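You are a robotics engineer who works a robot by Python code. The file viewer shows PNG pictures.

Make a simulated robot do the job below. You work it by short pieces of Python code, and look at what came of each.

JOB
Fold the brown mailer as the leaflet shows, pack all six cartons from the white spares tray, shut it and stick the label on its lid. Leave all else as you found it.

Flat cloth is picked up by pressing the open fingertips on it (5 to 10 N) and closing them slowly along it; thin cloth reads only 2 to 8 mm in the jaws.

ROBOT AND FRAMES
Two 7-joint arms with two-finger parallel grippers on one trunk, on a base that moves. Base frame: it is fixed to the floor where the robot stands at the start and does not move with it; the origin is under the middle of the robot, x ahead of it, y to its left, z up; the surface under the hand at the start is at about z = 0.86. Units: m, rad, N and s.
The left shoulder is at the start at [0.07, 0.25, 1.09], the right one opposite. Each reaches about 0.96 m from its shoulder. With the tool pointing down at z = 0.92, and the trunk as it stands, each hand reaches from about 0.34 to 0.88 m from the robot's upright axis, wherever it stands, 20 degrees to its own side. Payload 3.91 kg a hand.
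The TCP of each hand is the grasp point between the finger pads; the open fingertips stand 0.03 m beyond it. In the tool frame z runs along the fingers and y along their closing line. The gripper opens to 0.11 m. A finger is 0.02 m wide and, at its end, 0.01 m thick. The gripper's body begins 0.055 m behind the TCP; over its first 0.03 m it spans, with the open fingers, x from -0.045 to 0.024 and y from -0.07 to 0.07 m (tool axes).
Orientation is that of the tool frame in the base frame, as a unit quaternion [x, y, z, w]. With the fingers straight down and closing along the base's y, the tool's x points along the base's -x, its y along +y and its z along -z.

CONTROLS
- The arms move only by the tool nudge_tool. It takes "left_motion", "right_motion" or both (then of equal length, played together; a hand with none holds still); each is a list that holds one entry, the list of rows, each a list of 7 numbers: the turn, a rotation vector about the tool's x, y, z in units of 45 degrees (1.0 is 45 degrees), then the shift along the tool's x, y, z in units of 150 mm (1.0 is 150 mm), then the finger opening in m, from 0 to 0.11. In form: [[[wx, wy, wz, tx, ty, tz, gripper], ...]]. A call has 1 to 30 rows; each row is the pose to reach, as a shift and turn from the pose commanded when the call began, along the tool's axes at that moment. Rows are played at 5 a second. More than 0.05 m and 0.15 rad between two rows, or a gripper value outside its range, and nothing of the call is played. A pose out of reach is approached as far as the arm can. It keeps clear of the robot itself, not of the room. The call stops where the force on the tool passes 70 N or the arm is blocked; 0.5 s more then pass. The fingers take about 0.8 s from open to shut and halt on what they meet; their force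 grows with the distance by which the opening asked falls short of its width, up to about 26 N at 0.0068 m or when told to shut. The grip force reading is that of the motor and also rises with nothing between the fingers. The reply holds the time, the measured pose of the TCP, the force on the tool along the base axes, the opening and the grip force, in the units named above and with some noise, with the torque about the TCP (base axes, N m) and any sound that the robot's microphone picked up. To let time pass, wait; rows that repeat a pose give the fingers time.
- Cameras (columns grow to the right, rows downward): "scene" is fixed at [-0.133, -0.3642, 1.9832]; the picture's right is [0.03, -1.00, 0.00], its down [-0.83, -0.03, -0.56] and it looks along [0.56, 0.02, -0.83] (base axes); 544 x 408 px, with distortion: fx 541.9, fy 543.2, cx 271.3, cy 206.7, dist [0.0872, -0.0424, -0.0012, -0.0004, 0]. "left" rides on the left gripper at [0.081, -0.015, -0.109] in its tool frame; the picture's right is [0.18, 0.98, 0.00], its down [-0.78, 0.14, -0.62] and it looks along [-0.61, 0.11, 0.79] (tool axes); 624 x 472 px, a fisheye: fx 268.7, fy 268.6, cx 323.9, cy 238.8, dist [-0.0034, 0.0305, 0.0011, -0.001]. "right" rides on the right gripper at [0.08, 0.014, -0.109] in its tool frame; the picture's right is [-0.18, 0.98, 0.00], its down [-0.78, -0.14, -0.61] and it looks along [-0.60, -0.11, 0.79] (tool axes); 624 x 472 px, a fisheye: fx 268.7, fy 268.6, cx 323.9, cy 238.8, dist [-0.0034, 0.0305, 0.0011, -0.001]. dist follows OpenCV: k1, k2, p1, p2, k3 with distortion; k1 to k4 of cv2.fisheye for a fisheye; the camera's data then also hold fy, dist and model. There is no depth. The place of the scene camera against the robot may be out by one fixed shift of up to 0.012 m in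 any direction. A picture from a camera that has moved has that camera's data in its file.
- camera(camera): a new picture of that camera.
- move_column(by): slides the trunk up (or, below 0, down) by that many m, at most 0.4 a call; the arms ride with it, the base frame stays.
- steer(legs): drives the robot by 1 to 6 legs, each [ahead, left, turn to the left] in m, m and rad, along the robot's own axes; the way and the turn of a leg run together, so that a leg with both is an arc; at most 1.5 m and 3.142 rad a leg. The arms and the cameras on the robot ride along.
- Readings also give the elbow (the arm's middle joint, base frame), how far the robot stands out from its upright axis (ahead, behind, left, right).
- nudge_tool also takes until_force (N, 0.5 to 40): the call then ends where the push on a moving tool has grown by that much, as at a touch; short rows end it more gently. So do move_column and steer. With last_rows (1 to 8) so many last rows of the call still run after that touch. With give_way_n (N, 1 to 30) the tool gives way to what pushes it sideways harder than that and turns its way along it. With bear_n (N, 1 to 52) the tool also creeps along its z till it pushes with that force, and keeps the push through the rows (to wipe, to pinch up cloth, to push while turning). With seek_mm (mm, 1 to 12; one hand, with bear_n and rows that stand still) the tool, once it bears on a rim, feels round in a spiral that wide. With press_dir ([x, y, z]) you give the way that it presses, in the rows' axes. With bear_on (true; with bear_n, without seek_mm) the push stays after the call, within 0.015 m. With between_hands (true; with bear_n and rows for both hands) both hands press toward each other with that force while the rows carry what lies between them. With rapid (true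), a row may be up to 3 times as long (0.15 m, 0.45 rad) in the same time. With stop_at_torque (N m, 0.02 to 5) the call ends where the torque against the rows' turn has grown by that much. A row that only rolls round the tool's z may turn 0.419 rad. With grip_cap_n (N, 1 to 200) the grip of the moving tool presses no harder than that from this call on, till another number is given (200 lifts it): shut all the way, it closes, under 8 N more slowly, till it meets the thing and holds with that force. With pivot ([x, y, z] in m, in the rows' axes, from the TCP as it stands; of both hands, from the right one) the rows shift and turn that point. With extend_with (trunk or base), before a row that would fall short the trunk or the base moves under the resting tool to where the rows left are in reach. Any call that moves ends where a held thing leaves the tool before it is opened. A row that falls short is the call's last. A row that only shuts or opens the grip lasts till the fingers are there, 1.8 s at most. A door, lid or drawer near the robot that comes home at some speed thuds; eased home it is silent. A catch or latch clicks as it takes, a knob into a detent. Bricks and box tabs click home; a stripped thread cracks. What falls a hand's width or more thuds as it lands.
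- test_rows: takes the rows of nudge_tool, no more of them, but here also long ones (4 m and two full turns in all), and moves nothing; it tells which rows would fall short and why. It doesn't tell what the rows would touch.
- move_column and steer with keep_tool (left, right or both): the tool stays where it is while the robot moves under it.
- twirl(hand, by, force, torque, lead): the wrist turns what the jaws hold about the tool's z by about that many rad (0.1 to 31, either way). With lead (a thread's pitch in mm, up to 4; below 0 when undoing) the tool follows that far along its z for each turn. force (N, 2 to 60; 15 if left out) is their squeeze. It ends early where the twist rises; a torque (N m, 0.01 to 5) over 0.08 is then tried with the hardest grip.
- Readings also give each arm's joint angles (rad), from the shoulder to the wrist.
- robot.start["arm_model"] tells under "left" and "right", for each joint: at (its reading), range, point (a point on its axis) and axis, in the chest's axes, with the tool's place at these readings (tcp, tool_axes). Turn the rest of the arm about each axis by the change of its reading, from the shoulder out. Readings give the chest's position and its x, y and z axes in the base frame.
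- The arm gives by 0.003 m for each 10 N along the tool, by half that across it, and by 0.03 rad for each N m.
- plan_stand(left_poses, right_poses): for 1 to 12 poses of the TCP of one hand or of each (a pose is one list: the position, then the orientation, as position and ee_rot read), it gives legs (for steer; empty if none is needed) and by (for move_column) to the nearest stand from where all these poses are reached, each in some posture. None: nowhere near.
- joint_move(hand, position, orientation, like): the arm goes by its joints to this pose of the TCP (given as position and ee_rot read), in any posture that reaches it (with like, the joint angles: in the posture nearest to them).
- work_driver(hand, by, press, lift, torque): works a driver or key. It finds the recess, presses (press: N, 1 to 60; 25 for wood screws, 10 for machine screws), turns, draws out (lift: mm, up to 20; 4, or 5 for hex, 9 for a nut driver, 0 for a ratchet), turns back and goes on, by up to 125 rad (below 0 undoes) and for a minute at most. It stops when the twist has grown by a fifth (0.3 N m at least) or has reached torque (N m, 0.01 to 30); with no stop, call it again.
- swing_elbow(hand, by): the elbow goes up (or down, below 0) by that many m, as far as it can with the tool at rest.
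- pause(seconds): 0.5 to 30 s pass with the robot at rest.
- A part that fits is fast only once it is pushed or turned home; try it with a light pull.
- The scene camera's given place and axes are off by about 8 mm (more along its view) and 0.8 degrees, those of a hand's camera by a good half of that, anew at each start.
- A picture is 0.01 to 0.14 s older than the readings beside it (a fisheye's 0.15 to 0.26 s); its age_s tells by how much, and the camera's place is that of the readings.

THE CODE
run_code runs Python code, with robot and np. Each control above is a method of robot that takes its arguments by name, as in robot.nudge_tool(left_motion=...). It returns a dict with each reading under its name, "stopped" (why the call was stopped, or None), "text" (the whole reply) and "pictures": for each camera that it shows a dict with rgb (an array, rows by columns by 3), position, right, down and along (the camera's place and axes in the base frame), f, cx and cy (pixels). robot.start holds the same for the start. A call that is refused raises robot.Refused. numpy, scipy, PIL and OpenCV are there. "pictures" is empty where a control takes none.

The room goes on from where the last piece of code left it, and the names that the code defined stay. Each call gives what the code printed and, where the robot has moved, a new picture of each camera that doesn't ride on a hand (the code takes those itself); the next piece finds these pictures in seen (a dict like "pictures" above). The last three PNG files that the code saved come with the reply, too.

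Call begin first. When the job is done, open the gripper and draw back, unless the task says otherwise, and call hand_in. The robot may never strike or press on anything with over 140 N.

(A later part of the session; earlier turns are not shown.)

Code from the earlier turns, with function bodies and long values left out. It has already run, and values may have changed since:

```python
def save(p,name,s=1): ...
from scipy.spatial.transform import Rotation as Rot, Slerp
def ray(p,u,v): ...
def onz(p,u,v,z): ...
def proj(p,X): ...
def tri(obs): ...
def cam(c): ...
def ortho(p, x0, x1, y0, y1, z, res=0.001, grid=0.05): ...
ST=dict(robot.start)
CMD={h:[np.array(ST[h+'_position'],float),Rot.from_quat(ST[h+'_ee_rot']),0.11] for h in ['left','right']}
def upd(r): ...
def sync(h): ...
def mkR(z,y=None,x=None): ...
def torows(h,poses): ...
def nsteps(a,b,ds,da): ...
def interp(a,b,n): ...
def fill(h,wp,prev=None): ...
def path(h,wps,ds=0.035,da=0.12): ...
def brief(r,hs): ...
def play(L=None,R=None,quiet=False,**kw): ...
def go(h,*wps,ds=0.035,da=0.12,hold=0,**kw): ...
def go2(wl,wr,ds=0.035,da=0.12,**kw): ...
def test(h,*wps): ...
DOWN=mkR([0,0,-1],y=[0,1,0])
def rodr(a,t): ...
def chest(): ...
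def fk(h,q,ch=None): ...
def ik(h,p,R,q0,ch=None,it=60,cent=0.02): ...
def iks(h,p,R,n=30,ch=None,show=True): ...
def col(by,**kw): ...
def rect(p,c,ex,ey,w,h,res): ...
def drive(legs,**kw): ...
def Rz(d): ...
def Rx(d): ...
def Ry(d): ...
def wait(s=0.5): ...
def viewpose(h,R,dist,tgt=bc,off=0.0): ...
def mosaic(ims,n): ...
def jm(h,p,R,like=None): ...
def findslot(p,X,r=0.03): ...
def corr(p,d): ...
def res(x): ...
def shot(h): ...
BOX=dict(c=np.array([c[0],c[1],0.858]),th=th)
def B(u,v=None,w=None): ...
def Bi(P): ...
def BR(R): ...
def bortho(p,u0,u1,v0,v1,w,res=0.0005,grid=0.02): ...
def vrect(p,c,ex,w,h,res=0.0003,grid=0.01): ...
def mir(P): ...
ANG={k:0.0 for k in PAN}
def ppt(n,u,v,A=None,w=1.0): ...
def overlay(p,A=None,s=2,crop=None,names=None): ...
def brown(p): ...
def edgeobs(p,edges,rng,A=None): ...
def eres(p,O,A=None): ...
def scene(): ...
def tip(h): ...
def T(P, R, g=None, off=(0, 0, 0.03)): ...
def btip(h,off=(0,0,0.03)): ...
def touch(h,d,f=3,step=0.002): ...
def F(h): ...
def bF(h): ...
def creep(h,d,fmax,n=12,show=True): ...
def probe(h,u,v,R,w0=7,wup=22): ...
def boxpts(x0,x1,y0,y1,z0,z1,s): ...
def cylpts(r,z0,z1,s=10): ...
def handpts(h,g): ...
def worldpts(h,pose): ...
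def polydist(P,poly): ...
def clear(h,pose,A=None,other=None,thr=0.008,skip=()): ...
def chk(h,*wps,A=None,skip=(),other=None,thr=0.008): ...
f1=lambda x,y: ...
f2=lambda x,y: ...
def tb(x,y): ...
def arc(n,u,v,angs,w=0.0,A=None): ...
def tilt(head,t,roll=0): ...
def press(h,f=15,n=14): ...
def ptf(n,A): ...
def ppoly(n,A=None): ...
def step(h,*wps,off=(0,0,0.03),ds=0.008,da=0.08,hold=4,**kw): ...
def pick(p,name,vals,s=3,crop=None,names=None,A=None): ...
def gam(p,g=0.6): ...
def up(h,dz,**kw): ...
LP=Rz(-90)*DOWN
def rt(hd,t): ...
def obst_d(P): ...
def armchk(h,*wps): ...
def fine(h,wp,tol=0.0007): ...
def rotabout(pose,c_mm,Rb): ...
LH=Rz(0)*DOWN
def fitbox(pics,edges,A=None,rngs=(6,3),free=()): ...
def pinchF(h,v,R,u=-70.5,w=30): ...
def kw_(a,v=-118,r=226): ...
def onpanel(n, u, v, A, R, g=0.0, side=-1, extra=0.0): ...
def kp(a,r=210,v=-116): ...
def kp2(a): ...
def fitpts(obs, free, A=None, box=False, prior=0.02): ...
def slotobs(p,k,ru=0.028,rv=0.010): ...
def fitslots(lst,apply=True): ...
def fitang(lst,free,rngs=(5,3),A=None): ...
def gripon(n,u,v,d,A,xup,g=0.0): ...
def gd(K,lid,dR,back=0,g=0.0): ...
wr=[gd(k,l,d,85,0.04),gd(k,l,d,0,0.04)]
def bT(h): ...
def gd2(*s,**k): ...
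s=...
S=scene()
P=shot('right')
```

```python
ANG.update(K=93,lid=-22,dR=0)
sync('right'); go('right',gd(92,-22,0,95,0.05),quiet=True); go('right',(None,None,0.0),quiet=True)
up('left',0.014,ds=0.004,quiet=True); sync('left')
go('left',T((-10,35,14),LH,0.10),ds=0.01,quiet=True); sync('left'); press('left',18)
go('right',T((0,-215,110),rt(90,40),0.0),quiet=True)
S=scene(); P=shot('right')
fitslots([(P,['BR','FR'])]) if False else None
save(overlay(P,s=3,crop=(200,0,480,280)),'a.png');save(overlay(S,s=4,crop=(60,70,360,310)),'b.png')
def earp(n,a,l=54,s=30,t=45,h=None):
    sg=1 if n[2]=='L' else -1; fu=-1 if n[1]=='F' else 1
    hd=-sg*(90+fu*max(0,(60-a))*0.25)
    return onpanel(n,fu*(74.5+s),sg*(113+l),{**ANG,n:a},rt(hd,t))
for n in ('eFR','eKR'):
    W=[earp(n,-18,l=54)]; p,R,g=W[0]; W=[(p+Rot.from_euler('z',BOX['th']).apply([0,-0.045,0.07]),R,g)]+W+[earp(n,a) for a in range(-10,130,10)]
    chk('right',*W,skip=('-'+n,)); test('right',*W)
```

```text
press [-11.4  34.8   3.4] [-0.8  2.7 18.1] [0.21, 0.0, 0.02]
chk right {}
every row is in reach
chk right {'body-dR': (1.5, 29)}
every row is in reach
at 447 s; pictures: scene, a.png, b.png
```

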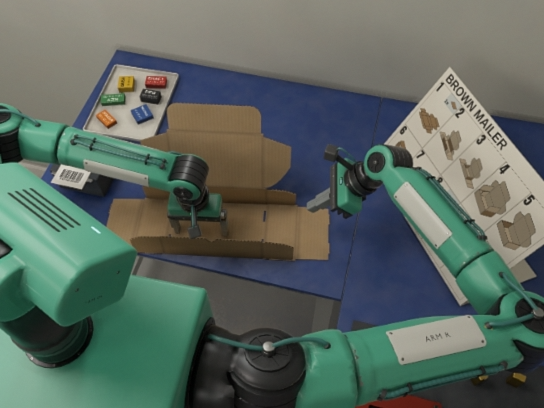

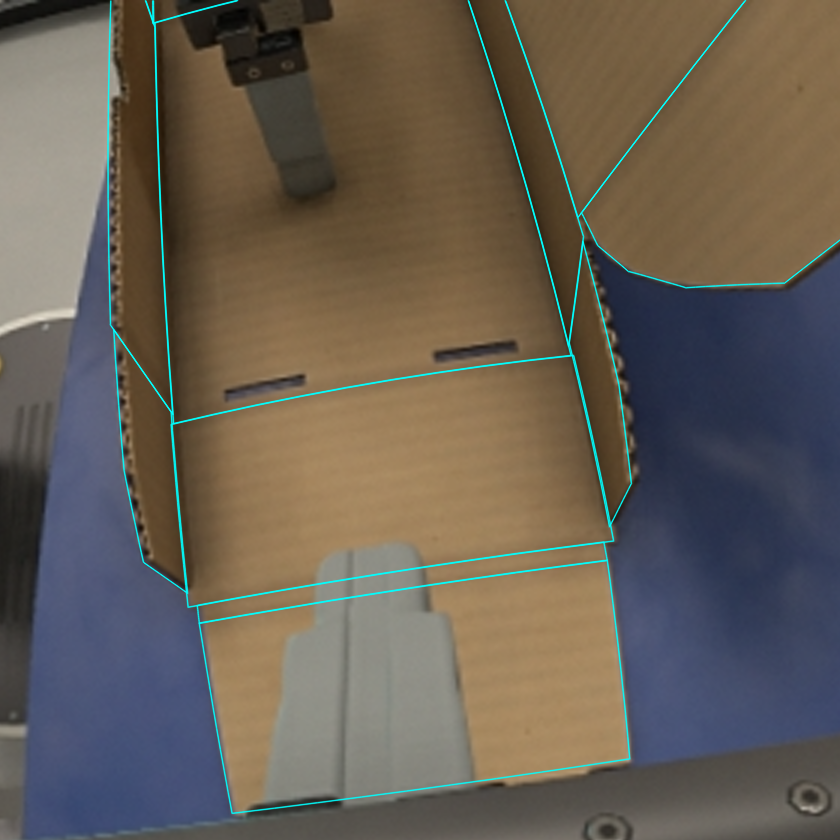

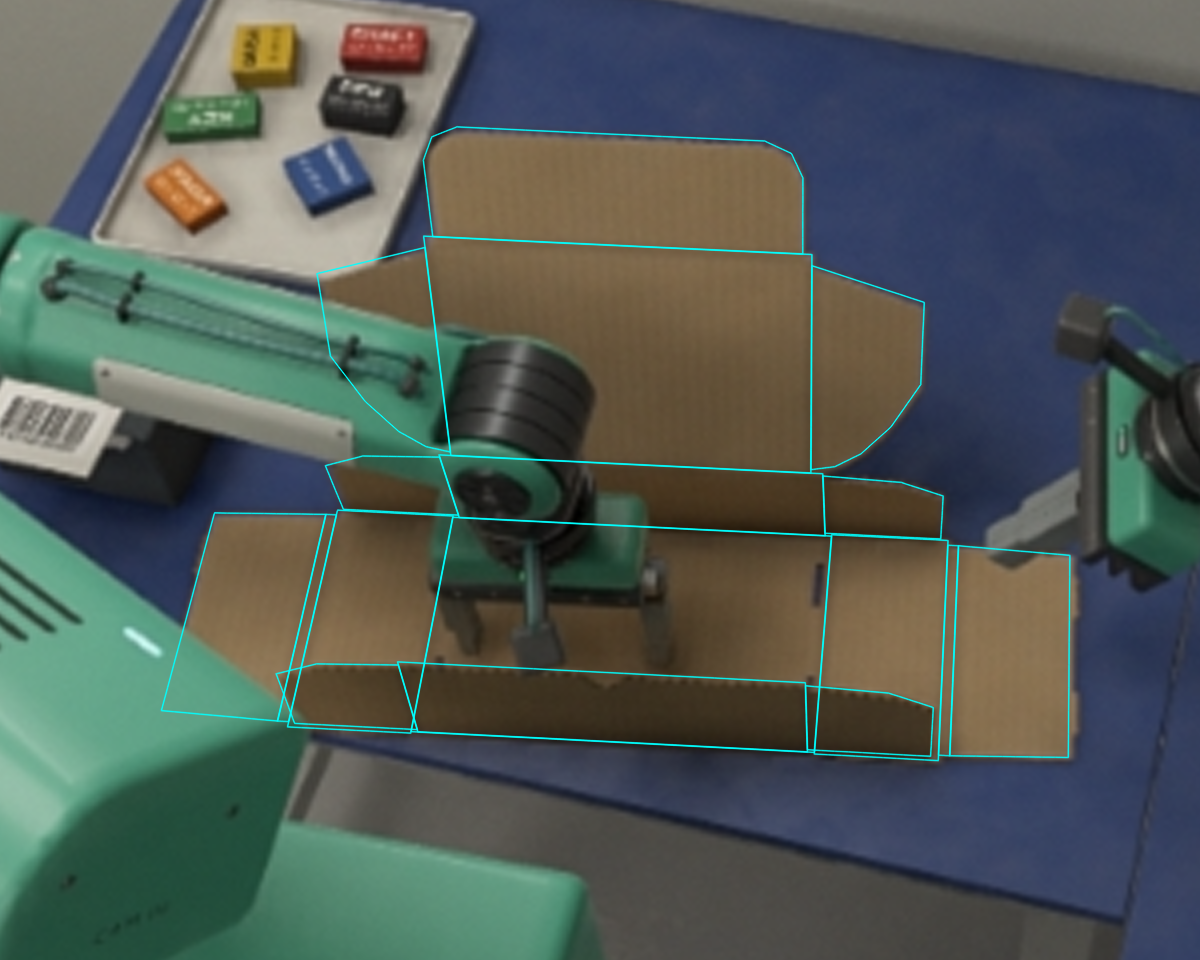

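```python
ANG['F']=94;ANG['K']=92.5
def boff(w,d): return (w[0]+Rot.from_euler('z',BOX['th']).apply(np.array(d)/1000),w[1],w[2])
def ear(h,n,amax,start=True,t=45,**k):
    sg=1 if n[2]=='L' else -1
    if start:
        w0=earp(n,-16,t=t,**k); W=[boff(w0,(0,45*sg,70)),w0]; chk(h,*W)
        sync(h); go(h,W[0],quiet=True); sync(h); go(h,W[1],ds=0.015,quiet=True); fine(h,W[1]); a0=0
    else: sync(h); a0=70
    A=list(np.linspace(a0,amax,int((amax-a0)/9)+1))
    for i in range(0,len(A),4): step(h,*[earp(n,a,t=t,**k) for a in A[i:i+4]],ds=0.01)
    step(h,*[earp(n,a,t=t,**k) for a in np.linspace(amax-8,62,6)],ds=0.012)
ear('right','eFR',125,s=27)
ANG['eFR']=85
S=scene(); P=shot('right'); PL=shot('left')
save(overlay(P,s=2),'a.png');save(overlay(S,s=4,crop=(60,70,360,310)),'b.png');save(pick(PL,'eFR',[75,85,95],s=3,crop=(30,60,330,290)),'c.png')
```

```text
chk right {}
r [ -59.2 -167.    26.8] [-6.5 -4.6  2.4] | other [-10.   35.7   1.9] [ 2.8  3.6 17.3] 
r [ -28.6 -142.3   26.1] [-1.2 -2.2  2.6] | other [-9.2 35.8  2.9] [ 5.6  6.1 17.4] 
r [ -19.1 -108.6   24.4] [ 0.4 -0.7 -0.6] | other [-9.3 35.7  2.9] [ 3.9  5.3 17.7] 
r [-21.3 -93.1  24.7] [ 0.2 -0.9  0.7] | other [-9.4 35.6  2.9] [ 3.2  4.5 17.8] 
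r [ -31.5 -147.5   24.8] [ 0.3  0.1 -1.2] | other [-9.7 35.5  2.9] [ 3.5  4.4 17.8]
at 463 s; pictures: scene, a.png, b.png, c.png
```

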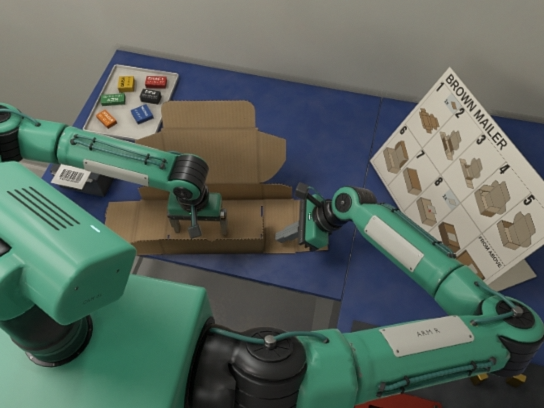

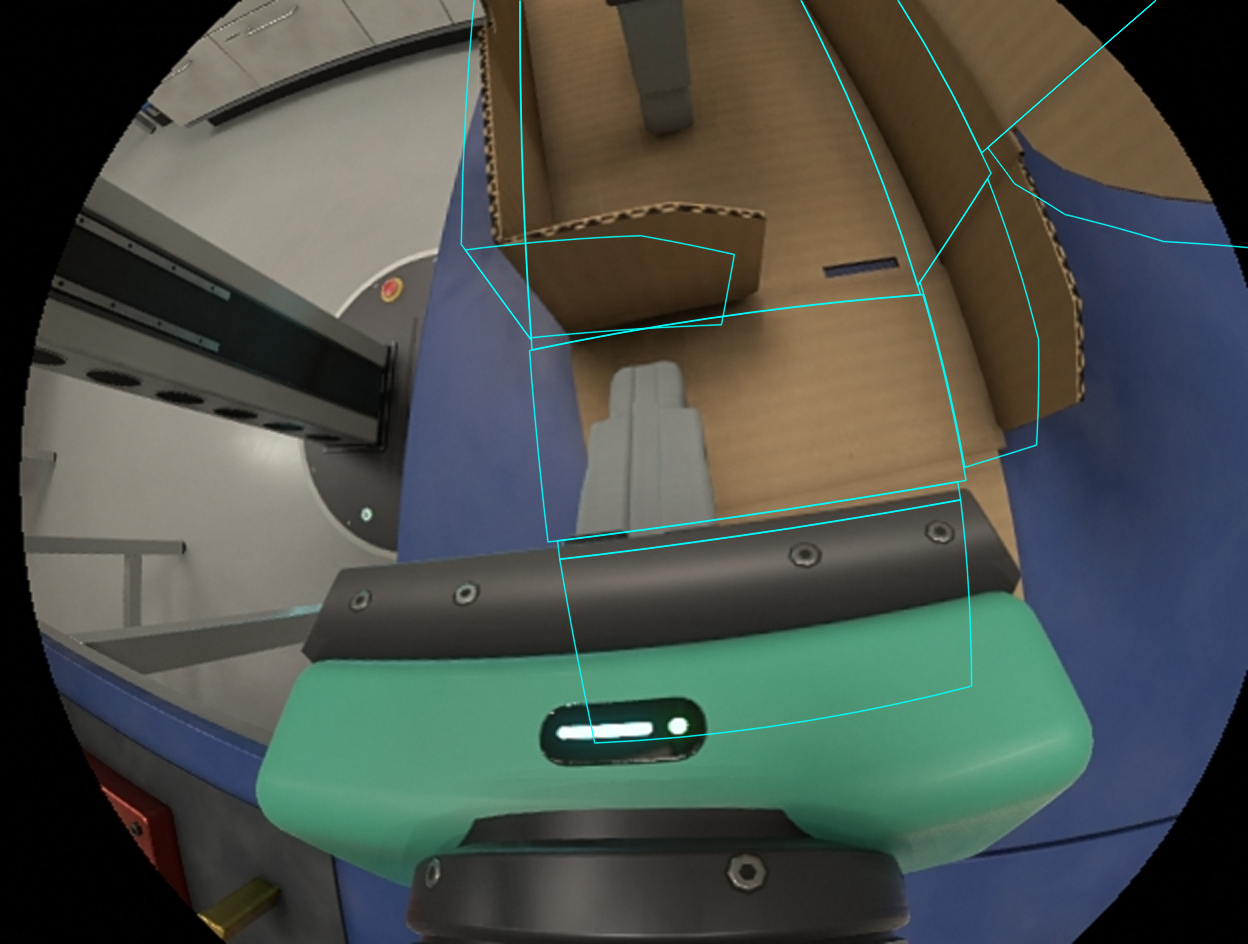

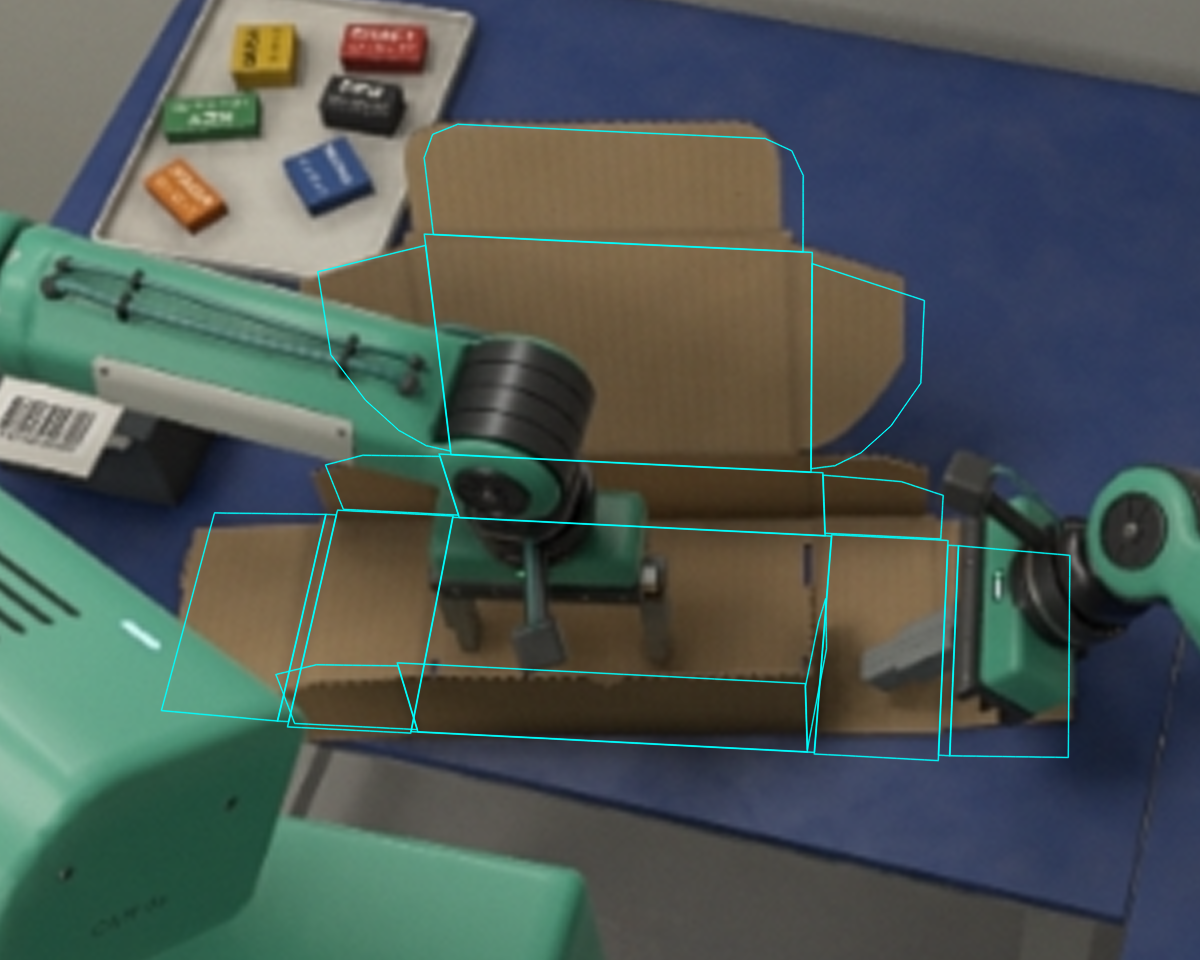

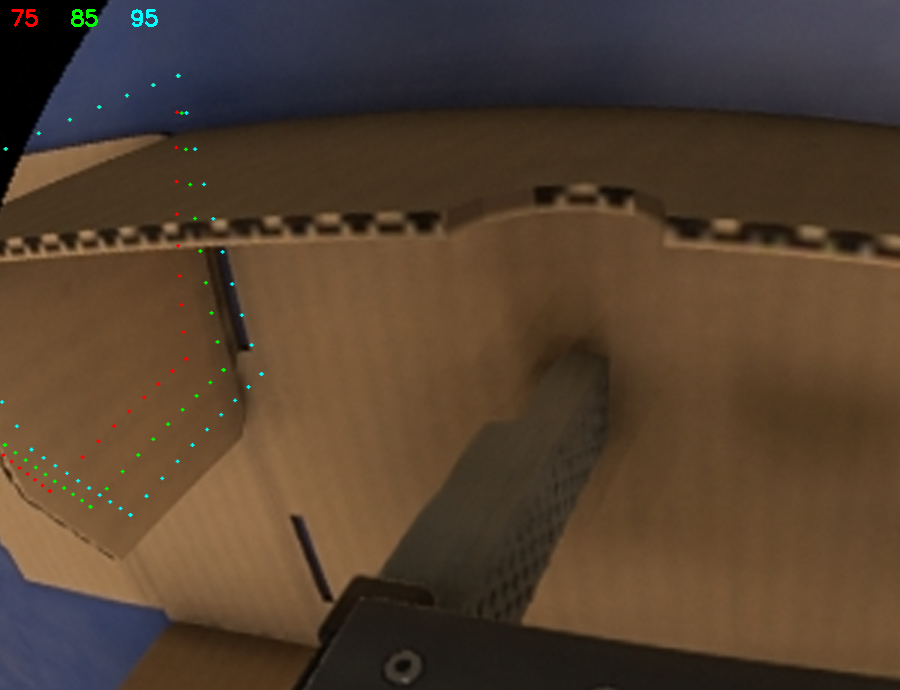

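```python
def boxfrom(obs,w=3.0):
    # obs: (pic,px,py,u,v): ground points
    Q=np.array([onz(p,x,y,0.86+w/1000)[:2] for p,x,y,u,v in obs]); M=np.array([(u,v) for *_,u,v in obs])/1000
    q=Q-Q.mean(0); m=M-M.mean(0); th=np.arctan2((m[:,0]*q[:,1]-m[:,1]*q[:,0]).sum(),(m*q).sum())
    BOX['th']=th; R=np.array([[np.cos(th),-np.sin(th)],[np.sin(th),np.cos(th)]]); BOX['c']=np.r_[Q.mean(0)-R@M.mean(0),0.86]
    print(BOX['c'],np.degrees(th).round(2),np.round((q-m@R.T)*1000,1).ravel())
boxfrom([(P,861/2,267/2,39.3,-109.8),(S,60+197/4,70+529/4,69,263),(P,1004/2,447/2,75.5,-188.5)])
fitslots([(P,['BR']),(PL,['BR','BL','FL'])])
fitpts([(P,'eFR',-128,-184,765/2,215/2),(P,'eFR',-143,-113,498/2,241/2),(P,'eKR',128,-184,1082/2,398/2),(P,'eKR',144,-113,1019/2,152/2)],['F','K','eFR'])
save(overlay(P,s=2),'a.png');save(overlay(PL,s=2),'c.png');save(overlay(S,s=4,crop=(60,70,360,310)),'b.png')
```

```text
[ 0.5213 -0.1946  0.86  ] 2.56 [ 0.6 -0.1 -0.  -0.7 -0.5  0.9]
slots ['BR'] [-0.  0.] [ 0.5215 -0.1945  0.86  ] 3.09
{'F': 89.5, 'K': 92.2, 'eFR': 89.5} [ 0.5215 -0.1945  0.86  ] 3.09 [ 1.3 -0.3 -0.1  4.8  1.3  2.6 -0.4  0.9]
at 463 s; pictures: a.png, c.png, b.png
```

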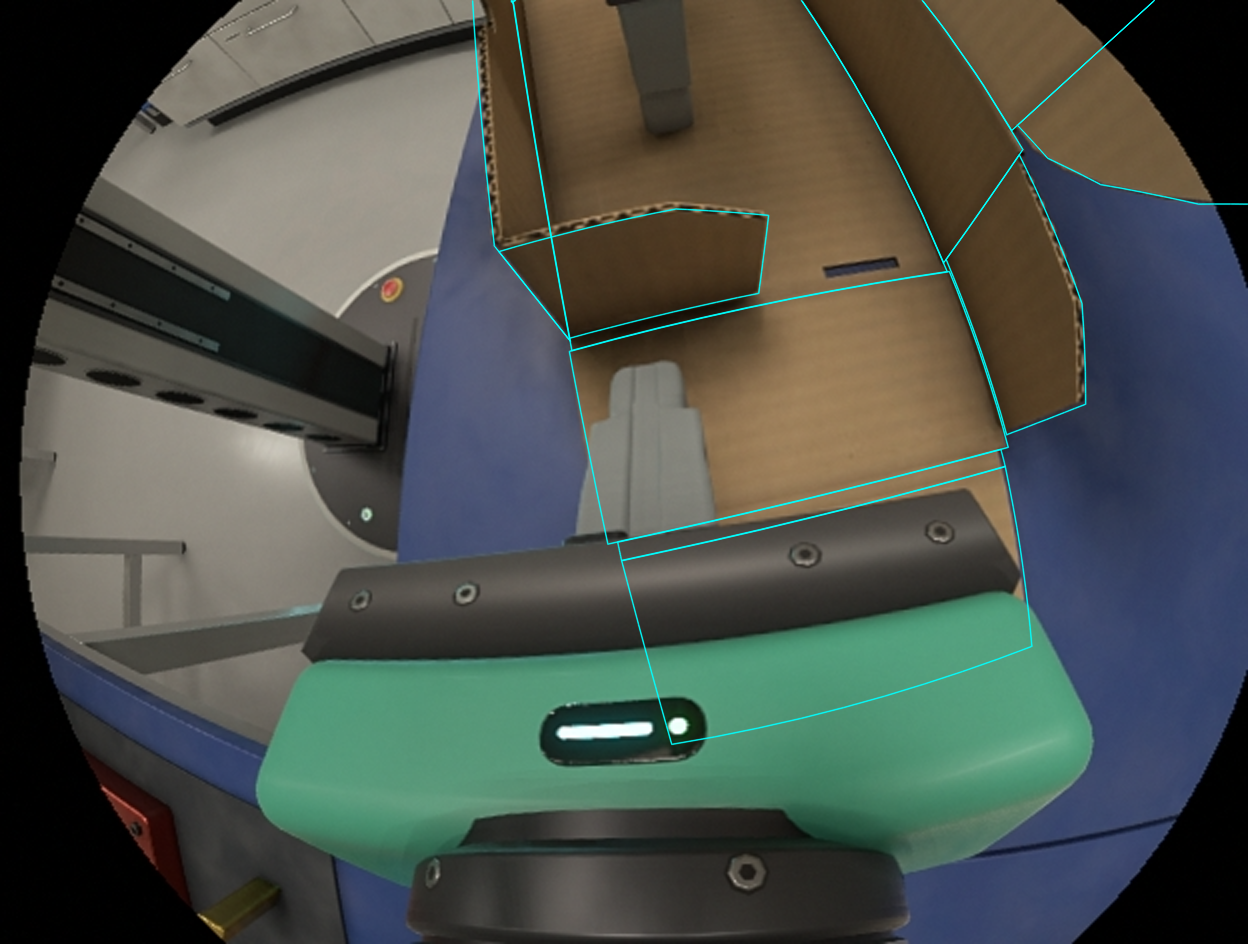

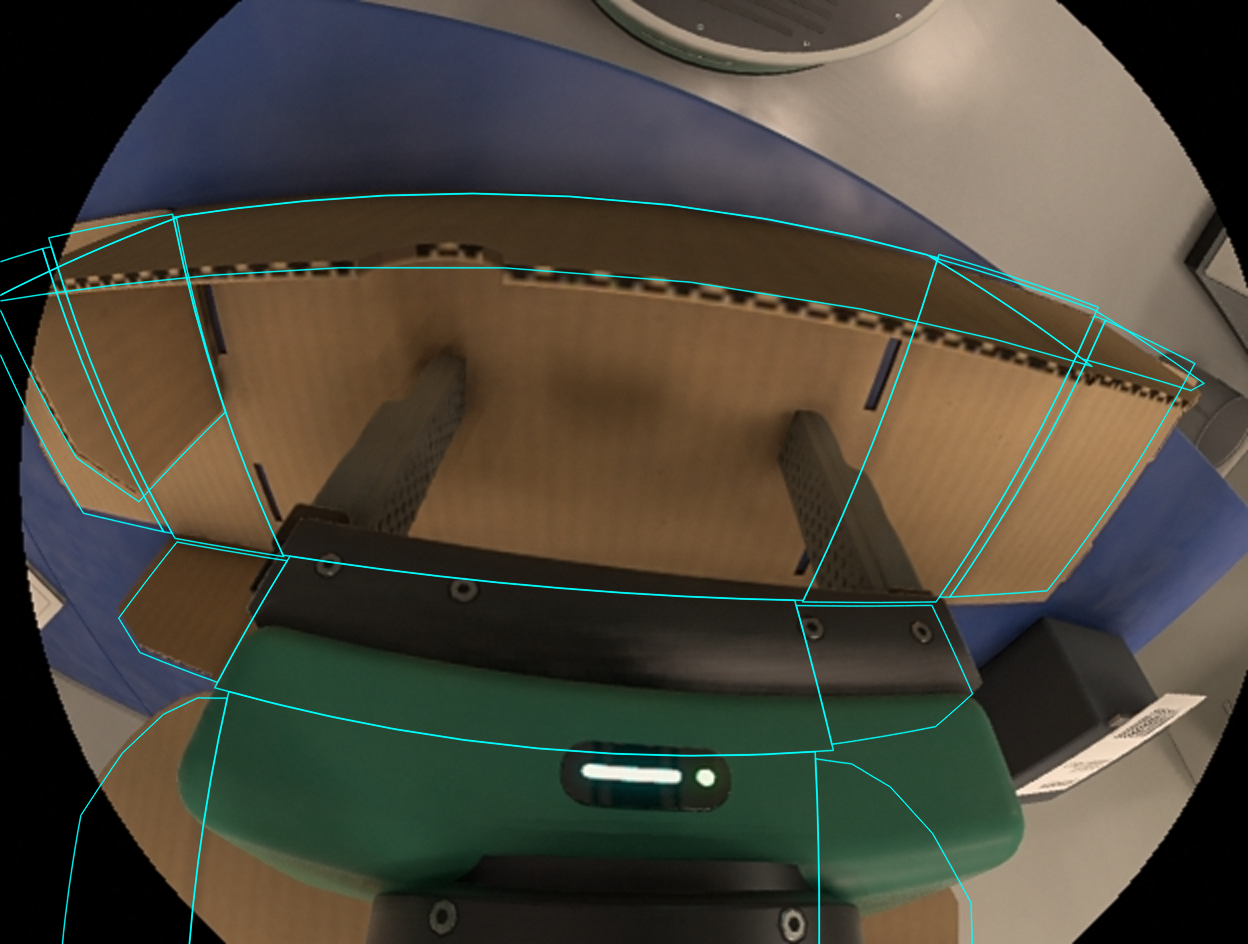

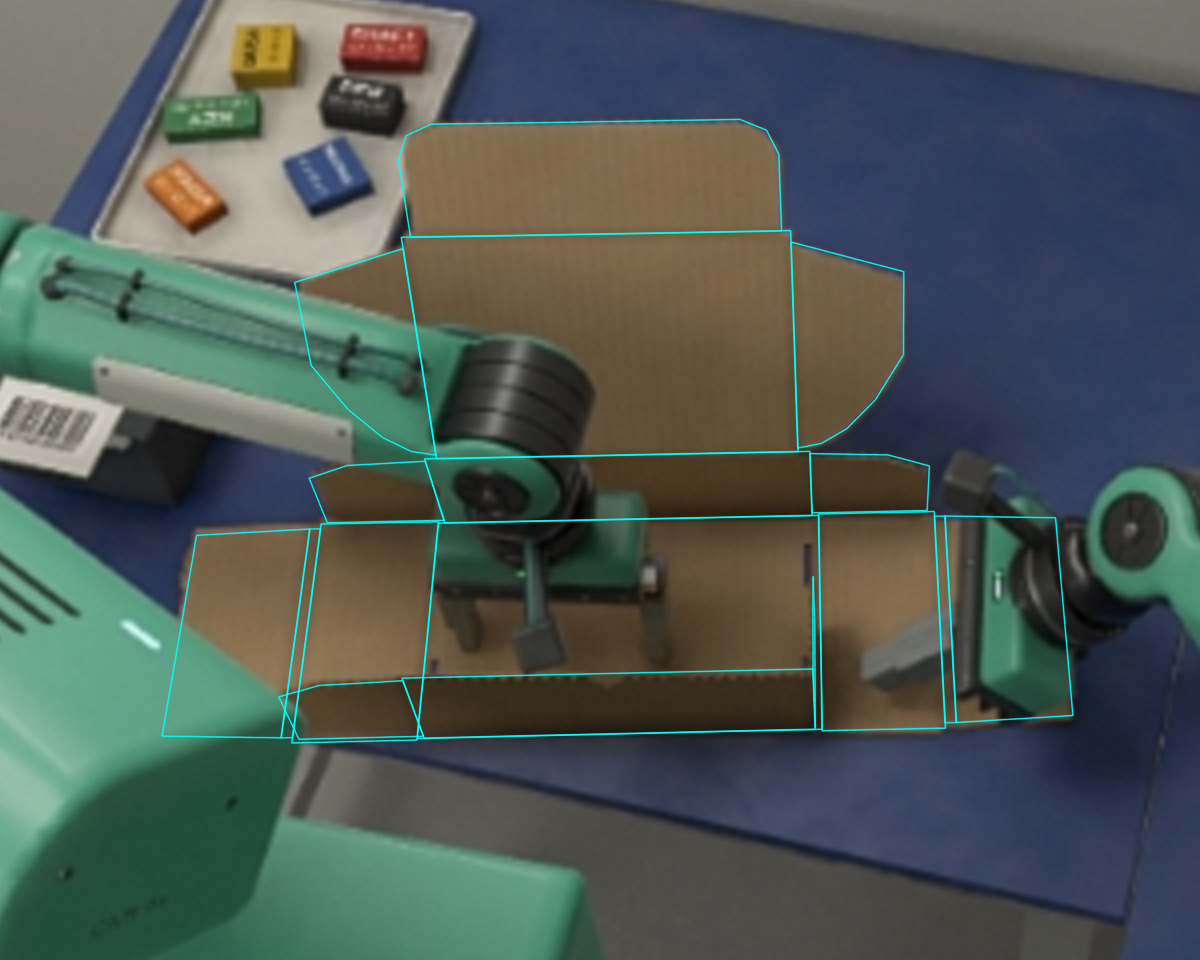

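```python
BOX['c']=np.array([0.5213,-0.1946,0.86]);BOX['th']=np.radians(2.5); ANG.update(F=90,K=92,eFR=89.5)
def earp(n,a,t=40):
    sg=1 if n[2]=='L' else -1; fu=-1 if n[1]=='F' else 1
    hd=-sg*(90+fu*max(0,(70-a))*0.25); s=np.interp(a,[30,70],[11.5,22]); l=np.interp(a,[60,110],[58,54])
    return onpanel(n,fu*(74.5+s),sg*(113+l),{**ANG,n:a},rt(hd,t))
def ear(h,n,amax,t=40,a0=None):
    sg=1 if n[2]=='L' else -1
    if a0 is None:
        w0=earp(n,-14,t); W=[boff(w0,(0,50*sg,60)),w0]
        c=chk(h,*W,skip=('table',))
        if any(v[0]<3 for v in c.values()): return
        sync(h); go(h,W[0],quiet=True); sync(h); go(h,boff(w0,(0,0,6)),ds=0.015,quiet=True); fine(h,W[1]); a0=0
    A=list(np.linspace(a0,amax,int((amax-a0)/7)+1)); i=0
    while i<len(A):
        k=1 if A[i]<35 else 4
        step(h,*[earp(n,a,t) for a in A[i:i+k]],ds=0.01); i+=k
        if np.linalg.norm(bF(h)[:2])>4: print('drag at',A[i-1]); return
    step(h,*[earp(n,a,t) for a in np.linspace(amax-8,62,6)],ds=0.012)
sync('right'); go('right',T((-20,-215,90),rt(90,42)),quiet=True)
chk('right',*[boff(earp('eKR',-14),(0,-50,60))]+[earp('eKR',a) for a in range(-14,126,10)],skip=('-eKR','table'))
ear('right','eKR',122)
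ANG['eKR']=85
S=scene(); P=shot('right')
save(overlay(P,s=2),'a.png');save(overlay(S,s=4,crop=(60,70,360,310)),'b.png')
```

```text
chk right {'cam-dR': (-1.4, 18), 'fp-oR': (3.1, 21), 'fm-oR': (3.1, 21), 'fm-sR': (6.5, 20), 'body-dR': (2.5, 30), 'fm-eFR': (7.9, 30)}
chk right {'cam-dR': (0.3, 16)}
at 464 s; pictures: scene, a.png, b.png
```

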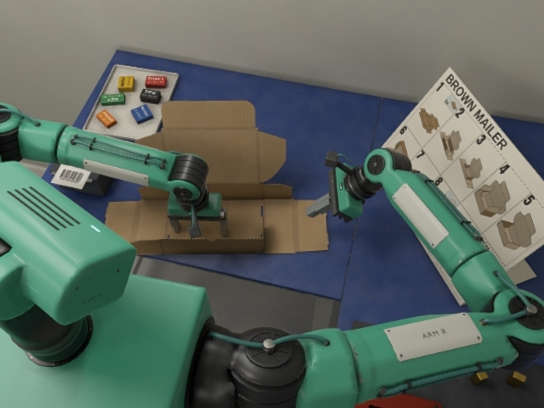

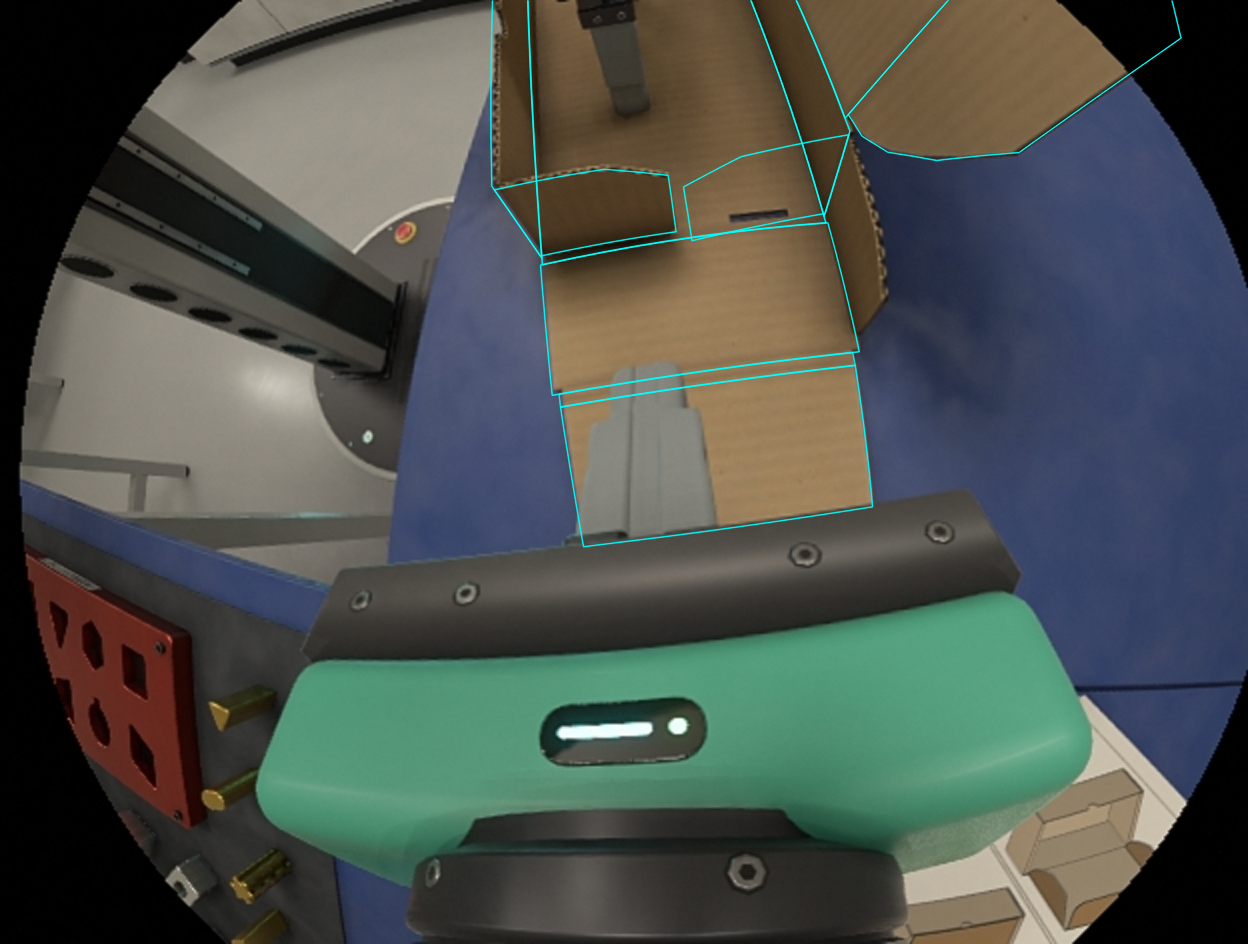

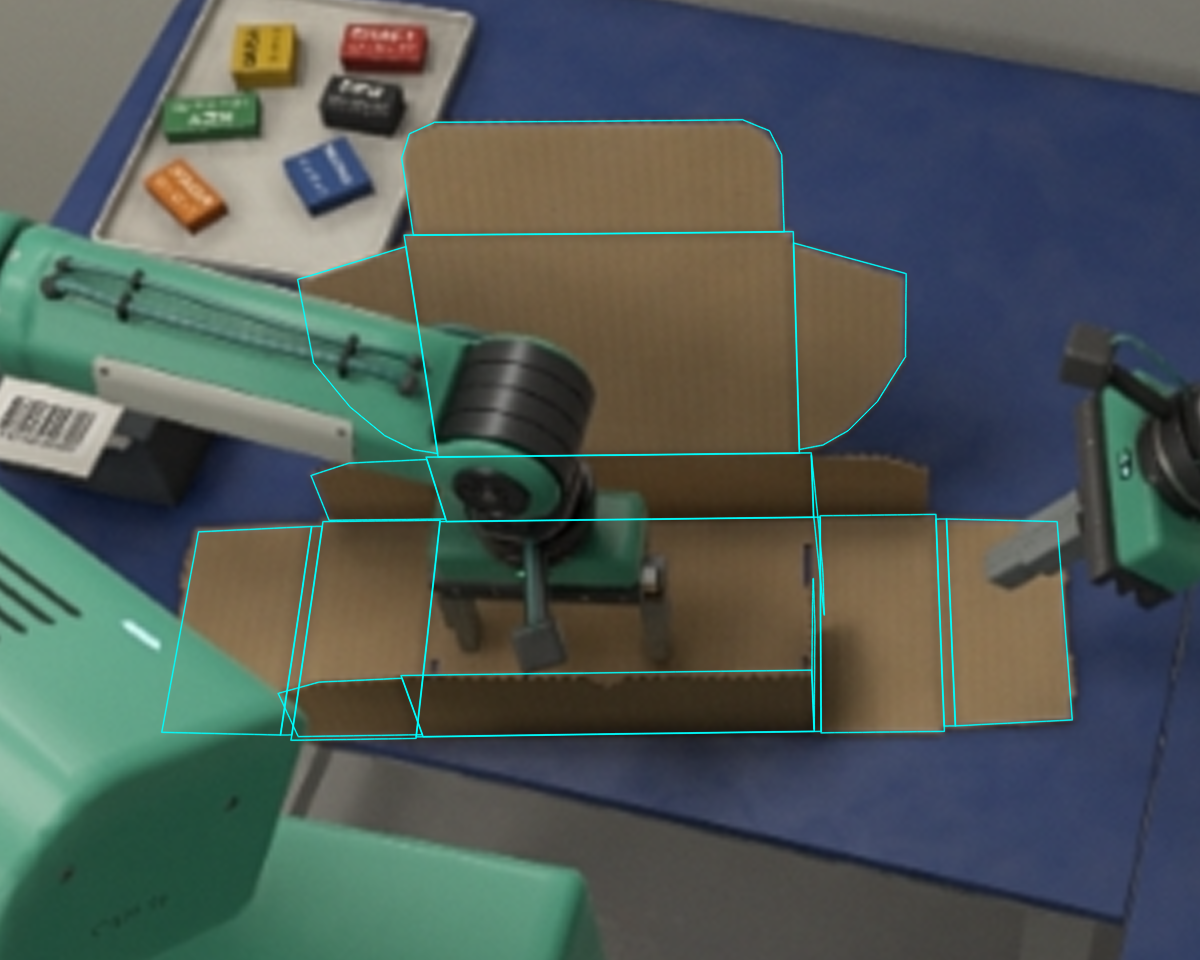

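```python
ANG['eKR']=0
def earp(n,a,t=40):
    sg=1 if n[2]=='L' else -1; fu=-1 if n[1]=='F' else 1
    hd=-sg*(90+fu*max(0,(70-a))*0.25); s=np.interp(a,[30,70],[5+10*np.sin(np.radians(t)),22]); l=np.interp(a,[60,110],[58,50])
    return onpanel(n,fu*(74.5+s),sg*(113+l),{**ANG,n:a},rt(hd,t))
W=[boff(earp('eKR',-14,54),(0,-50,60))]+[earp('eKR',a,54) for a in range(-14,126,10)]
c=chk('right',*W,skip=('-eKR','table','-oR','-sR')); test('right',*W); armchk('right',*W)
if all(v[0]>3 for v in c.values()):
    ear('right','eKR',121,t=54)
    ANG['eKR']=85
    S=scene(); P=shot('right')
    save(overlay(P,s=2),'a.png');save(overlay(S,s=4,crop=(60,70,360,310)),'b.png')
```

```text
chk right {}
every row is in reach
arm right {'leaf': 0.068} [ 0.71  0.75 -0.89  1.63  1.87 -1.24  1.86]
chk right {}
r [  86.2 -170.4   16. ] [-0.5 -0.3 -0.6] | other [-12.4  34.4   2.8] [ 2.6  2.5 18.2] 
r [  79.3 -172.1   15.8] [ 0.5 -0.5 -0.6] | other [-12.4  34.2   2.8] [ 2.9  2.3 17.1] 
r [  72.3 -172.7   15.8] [ 1.3 -0.6  1.4] | other [-12.4  34.2   2.8] [ 2.7  2.1 18.1] 
r [  64.7 -171.4   16.6] [ 0.9  0.2 -0.8] | other [-12.5  34.2   2.8] [ 2.7  3.1 17.1] 
r [  58.6 -169.4   14.8] [ 0.1  0.9 -0.7] | other [-12.5  34.1   2.8] [ 1.5  2.2 17.8] 
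r [  31.9 -155.2   20.7] [ 1.1  0.1 -1.1] | other [-12.6  34.1   2.8] [ 1.8  1.7 17.9] 
r [  20.8 -125.9   24.1] [-0.3 -0.8 -0.6] | other [-12.6  34.1   2.8] [ 2.2  2.3 17.1] 
r [  24.6 -102.8   23.9] [-0.9 -0.6  1.6] | other [-12.6  34.1   2.8] [ 1.3  2.3 17.2] 
r [ 25.4 -97.   23.4] [ 0.2 -1.  -0.2] | other [-12.6  34.1   2.8] [ 1.2  2.1 17.1] 
r [  28.1 -150.4   21.8] [-0.  -0.2  0.5] | other [-12.6  34.1   2.8] [ 2.2  2.6 17.7]
at 483 s; pictures: scene, a.png, b.png
```

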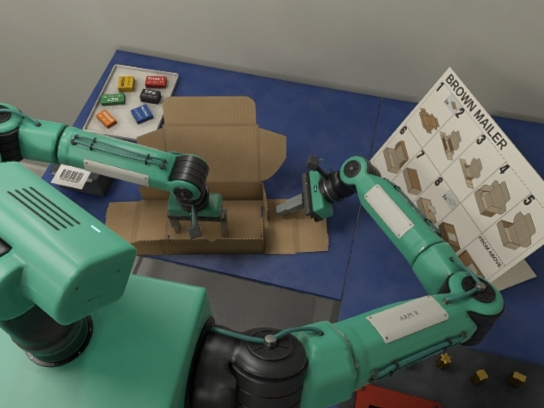

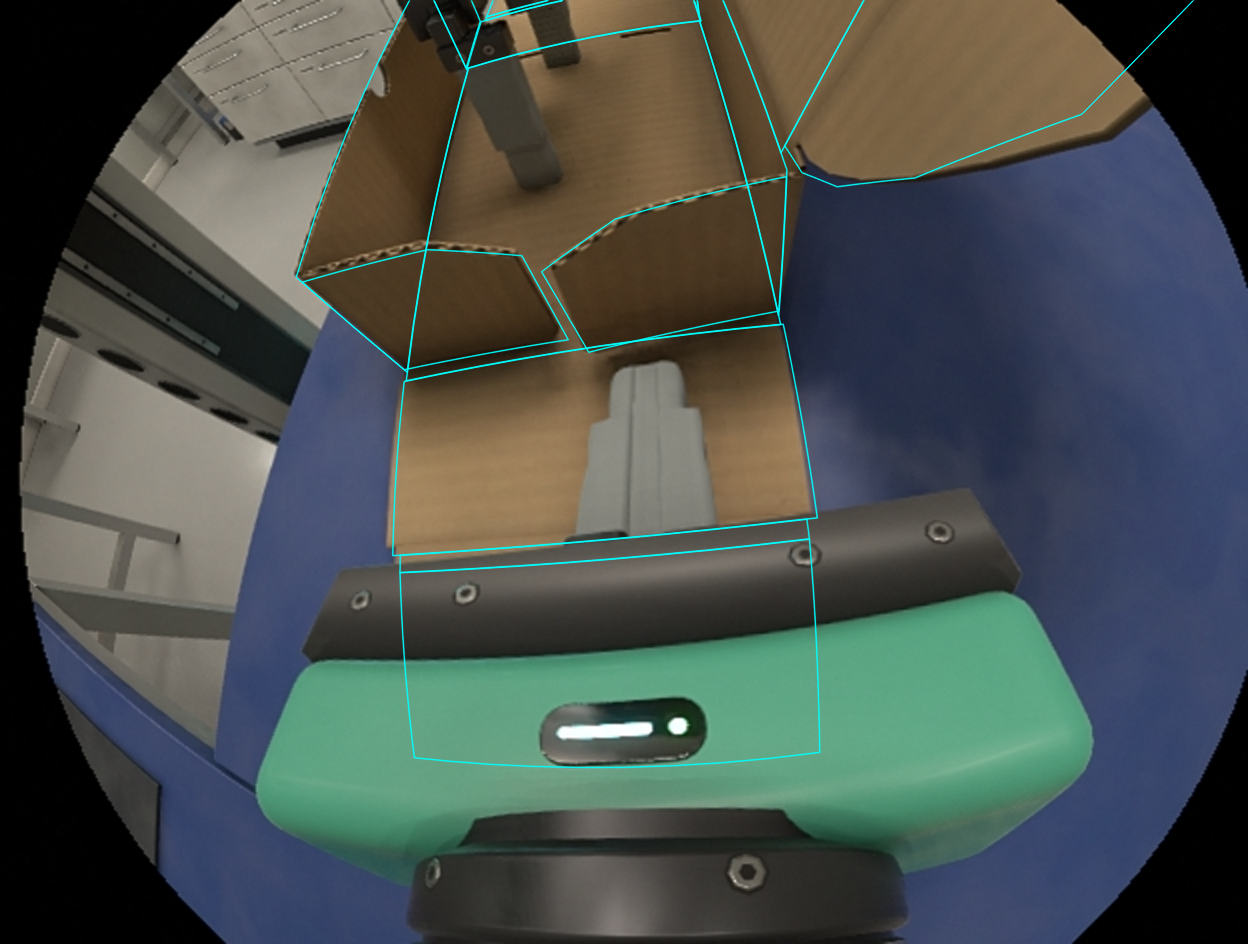

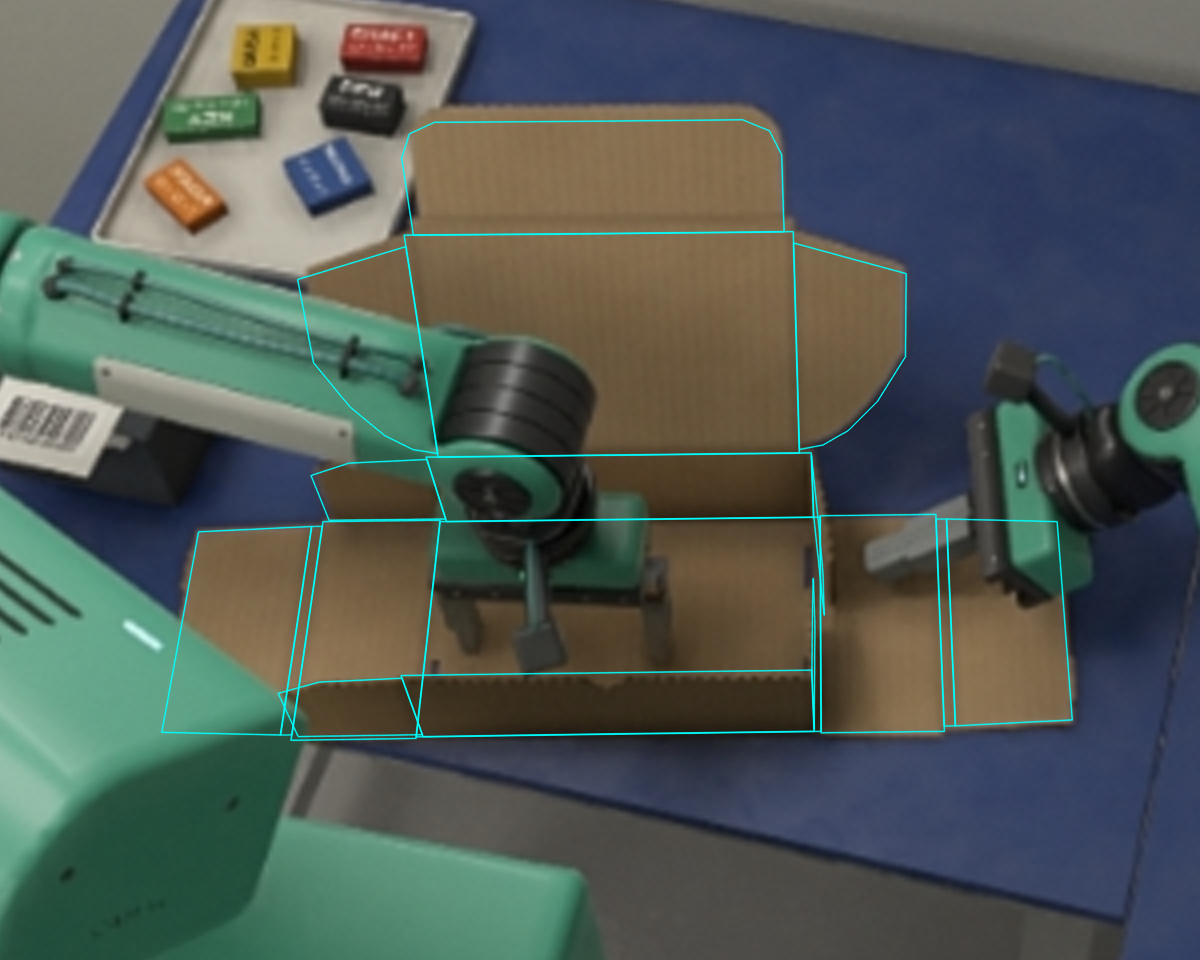

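```python
ANG.update(eKR=81,K=89)
BOX['c']=np.array([0.5208,-0.1946,0.86]);BOX['th']=np.radians(2.3)
sync('right'); go('right',T((20,-200,70),rt(90,50)),T((-40,-220,200),rt(90,25)),quiet=True)
up('left',0.014,ds=0.004,quiet=True); sync('left')
go('left',T((-10,35,105),LH,0.10),T((-74,25,105),LP,0.03),quiet=True)
drive([[-0.09,0,0]])
go('left',T((-74,25,105),LP,0.03),quiet=True)
pinchF('left',25,LP,u=-74.5)
def movebox(h,c,thd,lift=0.003):
    c=np.array([c[0],c[1],0.86]); d=np.radians(thd)-BOX['th']; Z=Rot.from_euler('z',d)
    p,R,g=CMD[h]; p1=c+Z.apply(p-BOX['c'])
    r=step(h,(p+[0,0,lift],),(p1+[0,0,lift],Z*R),(p1,),ds=0.006,da=0.02)
    BOX['c']=c; BOX['th']=np.radians(thd)
movebox('left',(0.455,-0.245),-12.2)
S=scene(); save(overlay(S,s=4,crop=(80,90,380,330)),'b.png')
```

```text
L p=[ 0.3575 -0.1565  0.9952] err=[0. 0. 0.] ae=0.000 F=[0.5, 0.0, 0.0] T=[0.01, 0.0, 0.02] w=0.0297 g=0.0
R p=[ 0.4034 -0.4141  1.0847] err=[0. 0. 0.] ae=0.000 F=[0.5, 0.3, -0.6] T=[0.02, 0.01, 0.0] w=0.0 g=20.0
[-0.0514, -0.0574, -0.174] [-0.0454, -0.0627, 1.2354]
L p=[ 0.4458 -0.1712  0.9182] err=[ 0.4  1.4 -1.8] ae=0.006 F=[-0.5, -0.1, 0.1] T=[-0.01, 0.01, 0.0] w=0.0025 g=25.9
left joints allow a turn about the tool's z of: [3.142, -2.967]
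l [-132.8   -4.6   29.3] [-0.1  0.1 -0.2] | other [-125.8 -199.6  197.1] [-0.1  1.1 -0.8]
at 503 s; pictures: scene, b.png
```

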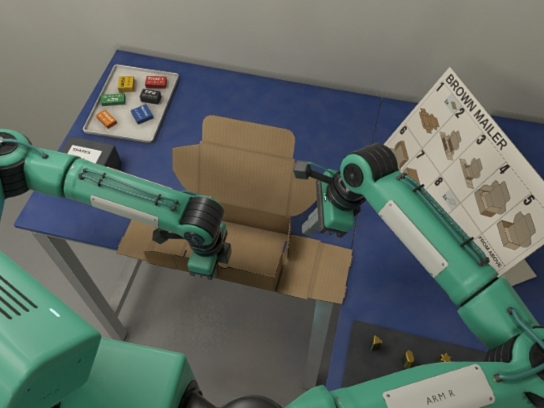

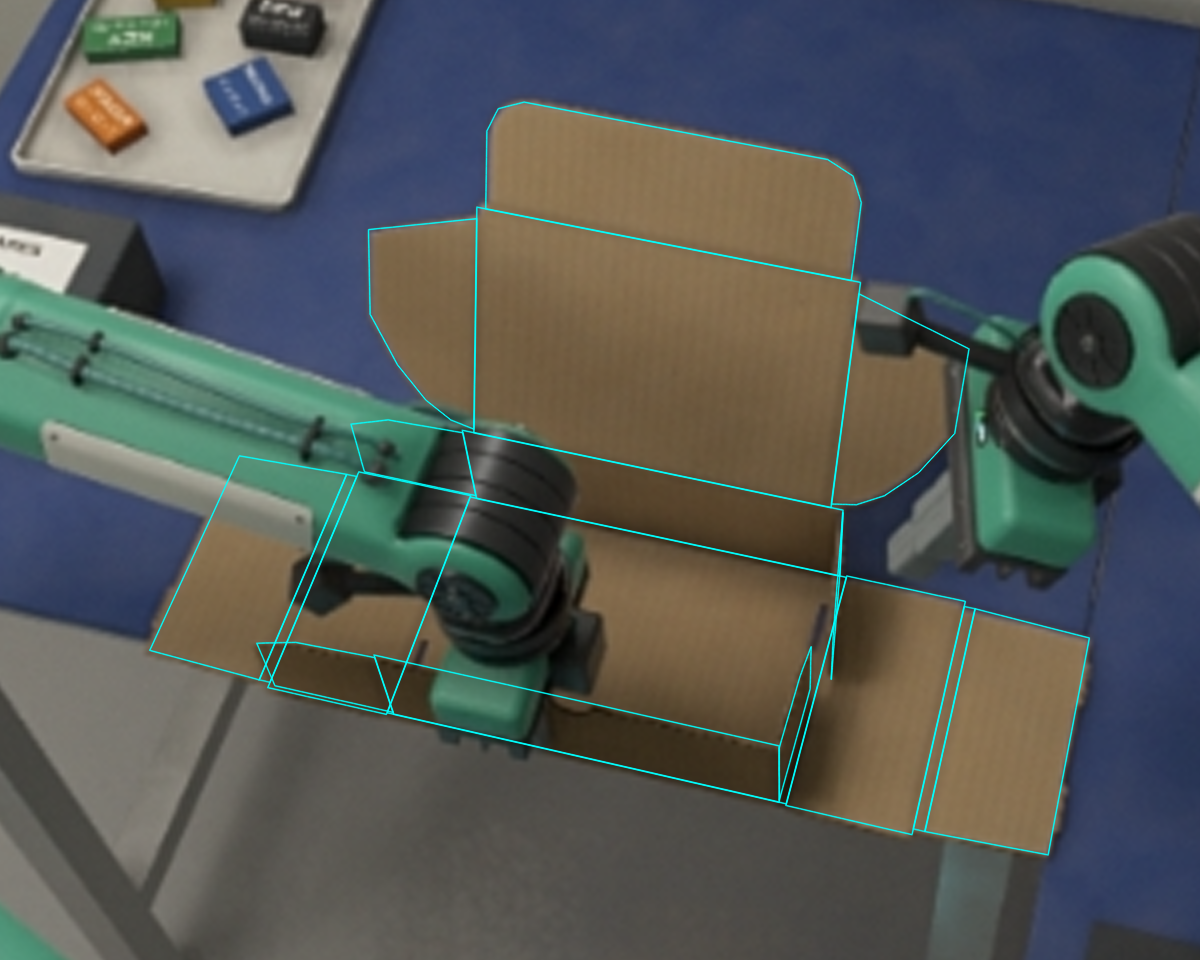

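```python
go('left',(None,None,0.03),hold=3,quiet=True); sync('left'); up('left',0.085,ds=0.015,quiet=True)
go('left',T((-74,200,140),Rz(-45)*DOWN,0.0),T((-60,260,140),Rz(30)*DOWN,0.0),quiet=True)
sync('right')
wr=[T((-40,-150,190),Rz(-45)*DOWN,0.0),T((0,-35,130),LH,0.0),T((0,-35,110),LH,0.10),T((0,-35,25),LH,0.10)]
c=chk('right',*wr,thr=0.012)
if not c:
    go('right',*wr,quiet=True); sync('right'); go('right',T((0,-35,7),LH),ds=0.004,quiet=True); press('right',20)
for n in ('eFL','eKL'):
    W=[boff(earp(n,-14,54),(0,50,60))]+[earp(n,a,54) for a in range(-14,126,10)]
    chk('left',*W,skip=('-'+n,'table','-oL','-sL')); test('left',*W)
print(ST['left_joint angles'])
P=shot('right'); save(overlay(P,s=2),'a.png')
```

```text
chk right {}
press [  0.3 -35.2   3.2] [-3.9 -2.8 22.8] [-0.1, 0.16, -0.03]
chk left {}
every row is in reach
chk left {'body-disp': (18.9, 17), 'wrist-disp': (-5.9, 25)}
every row is in reach
[1.593, 0.799, -1.637, 2.114, 1.553, -1.515, 1.798]
at 523 s; pictures: scene, a.png
```

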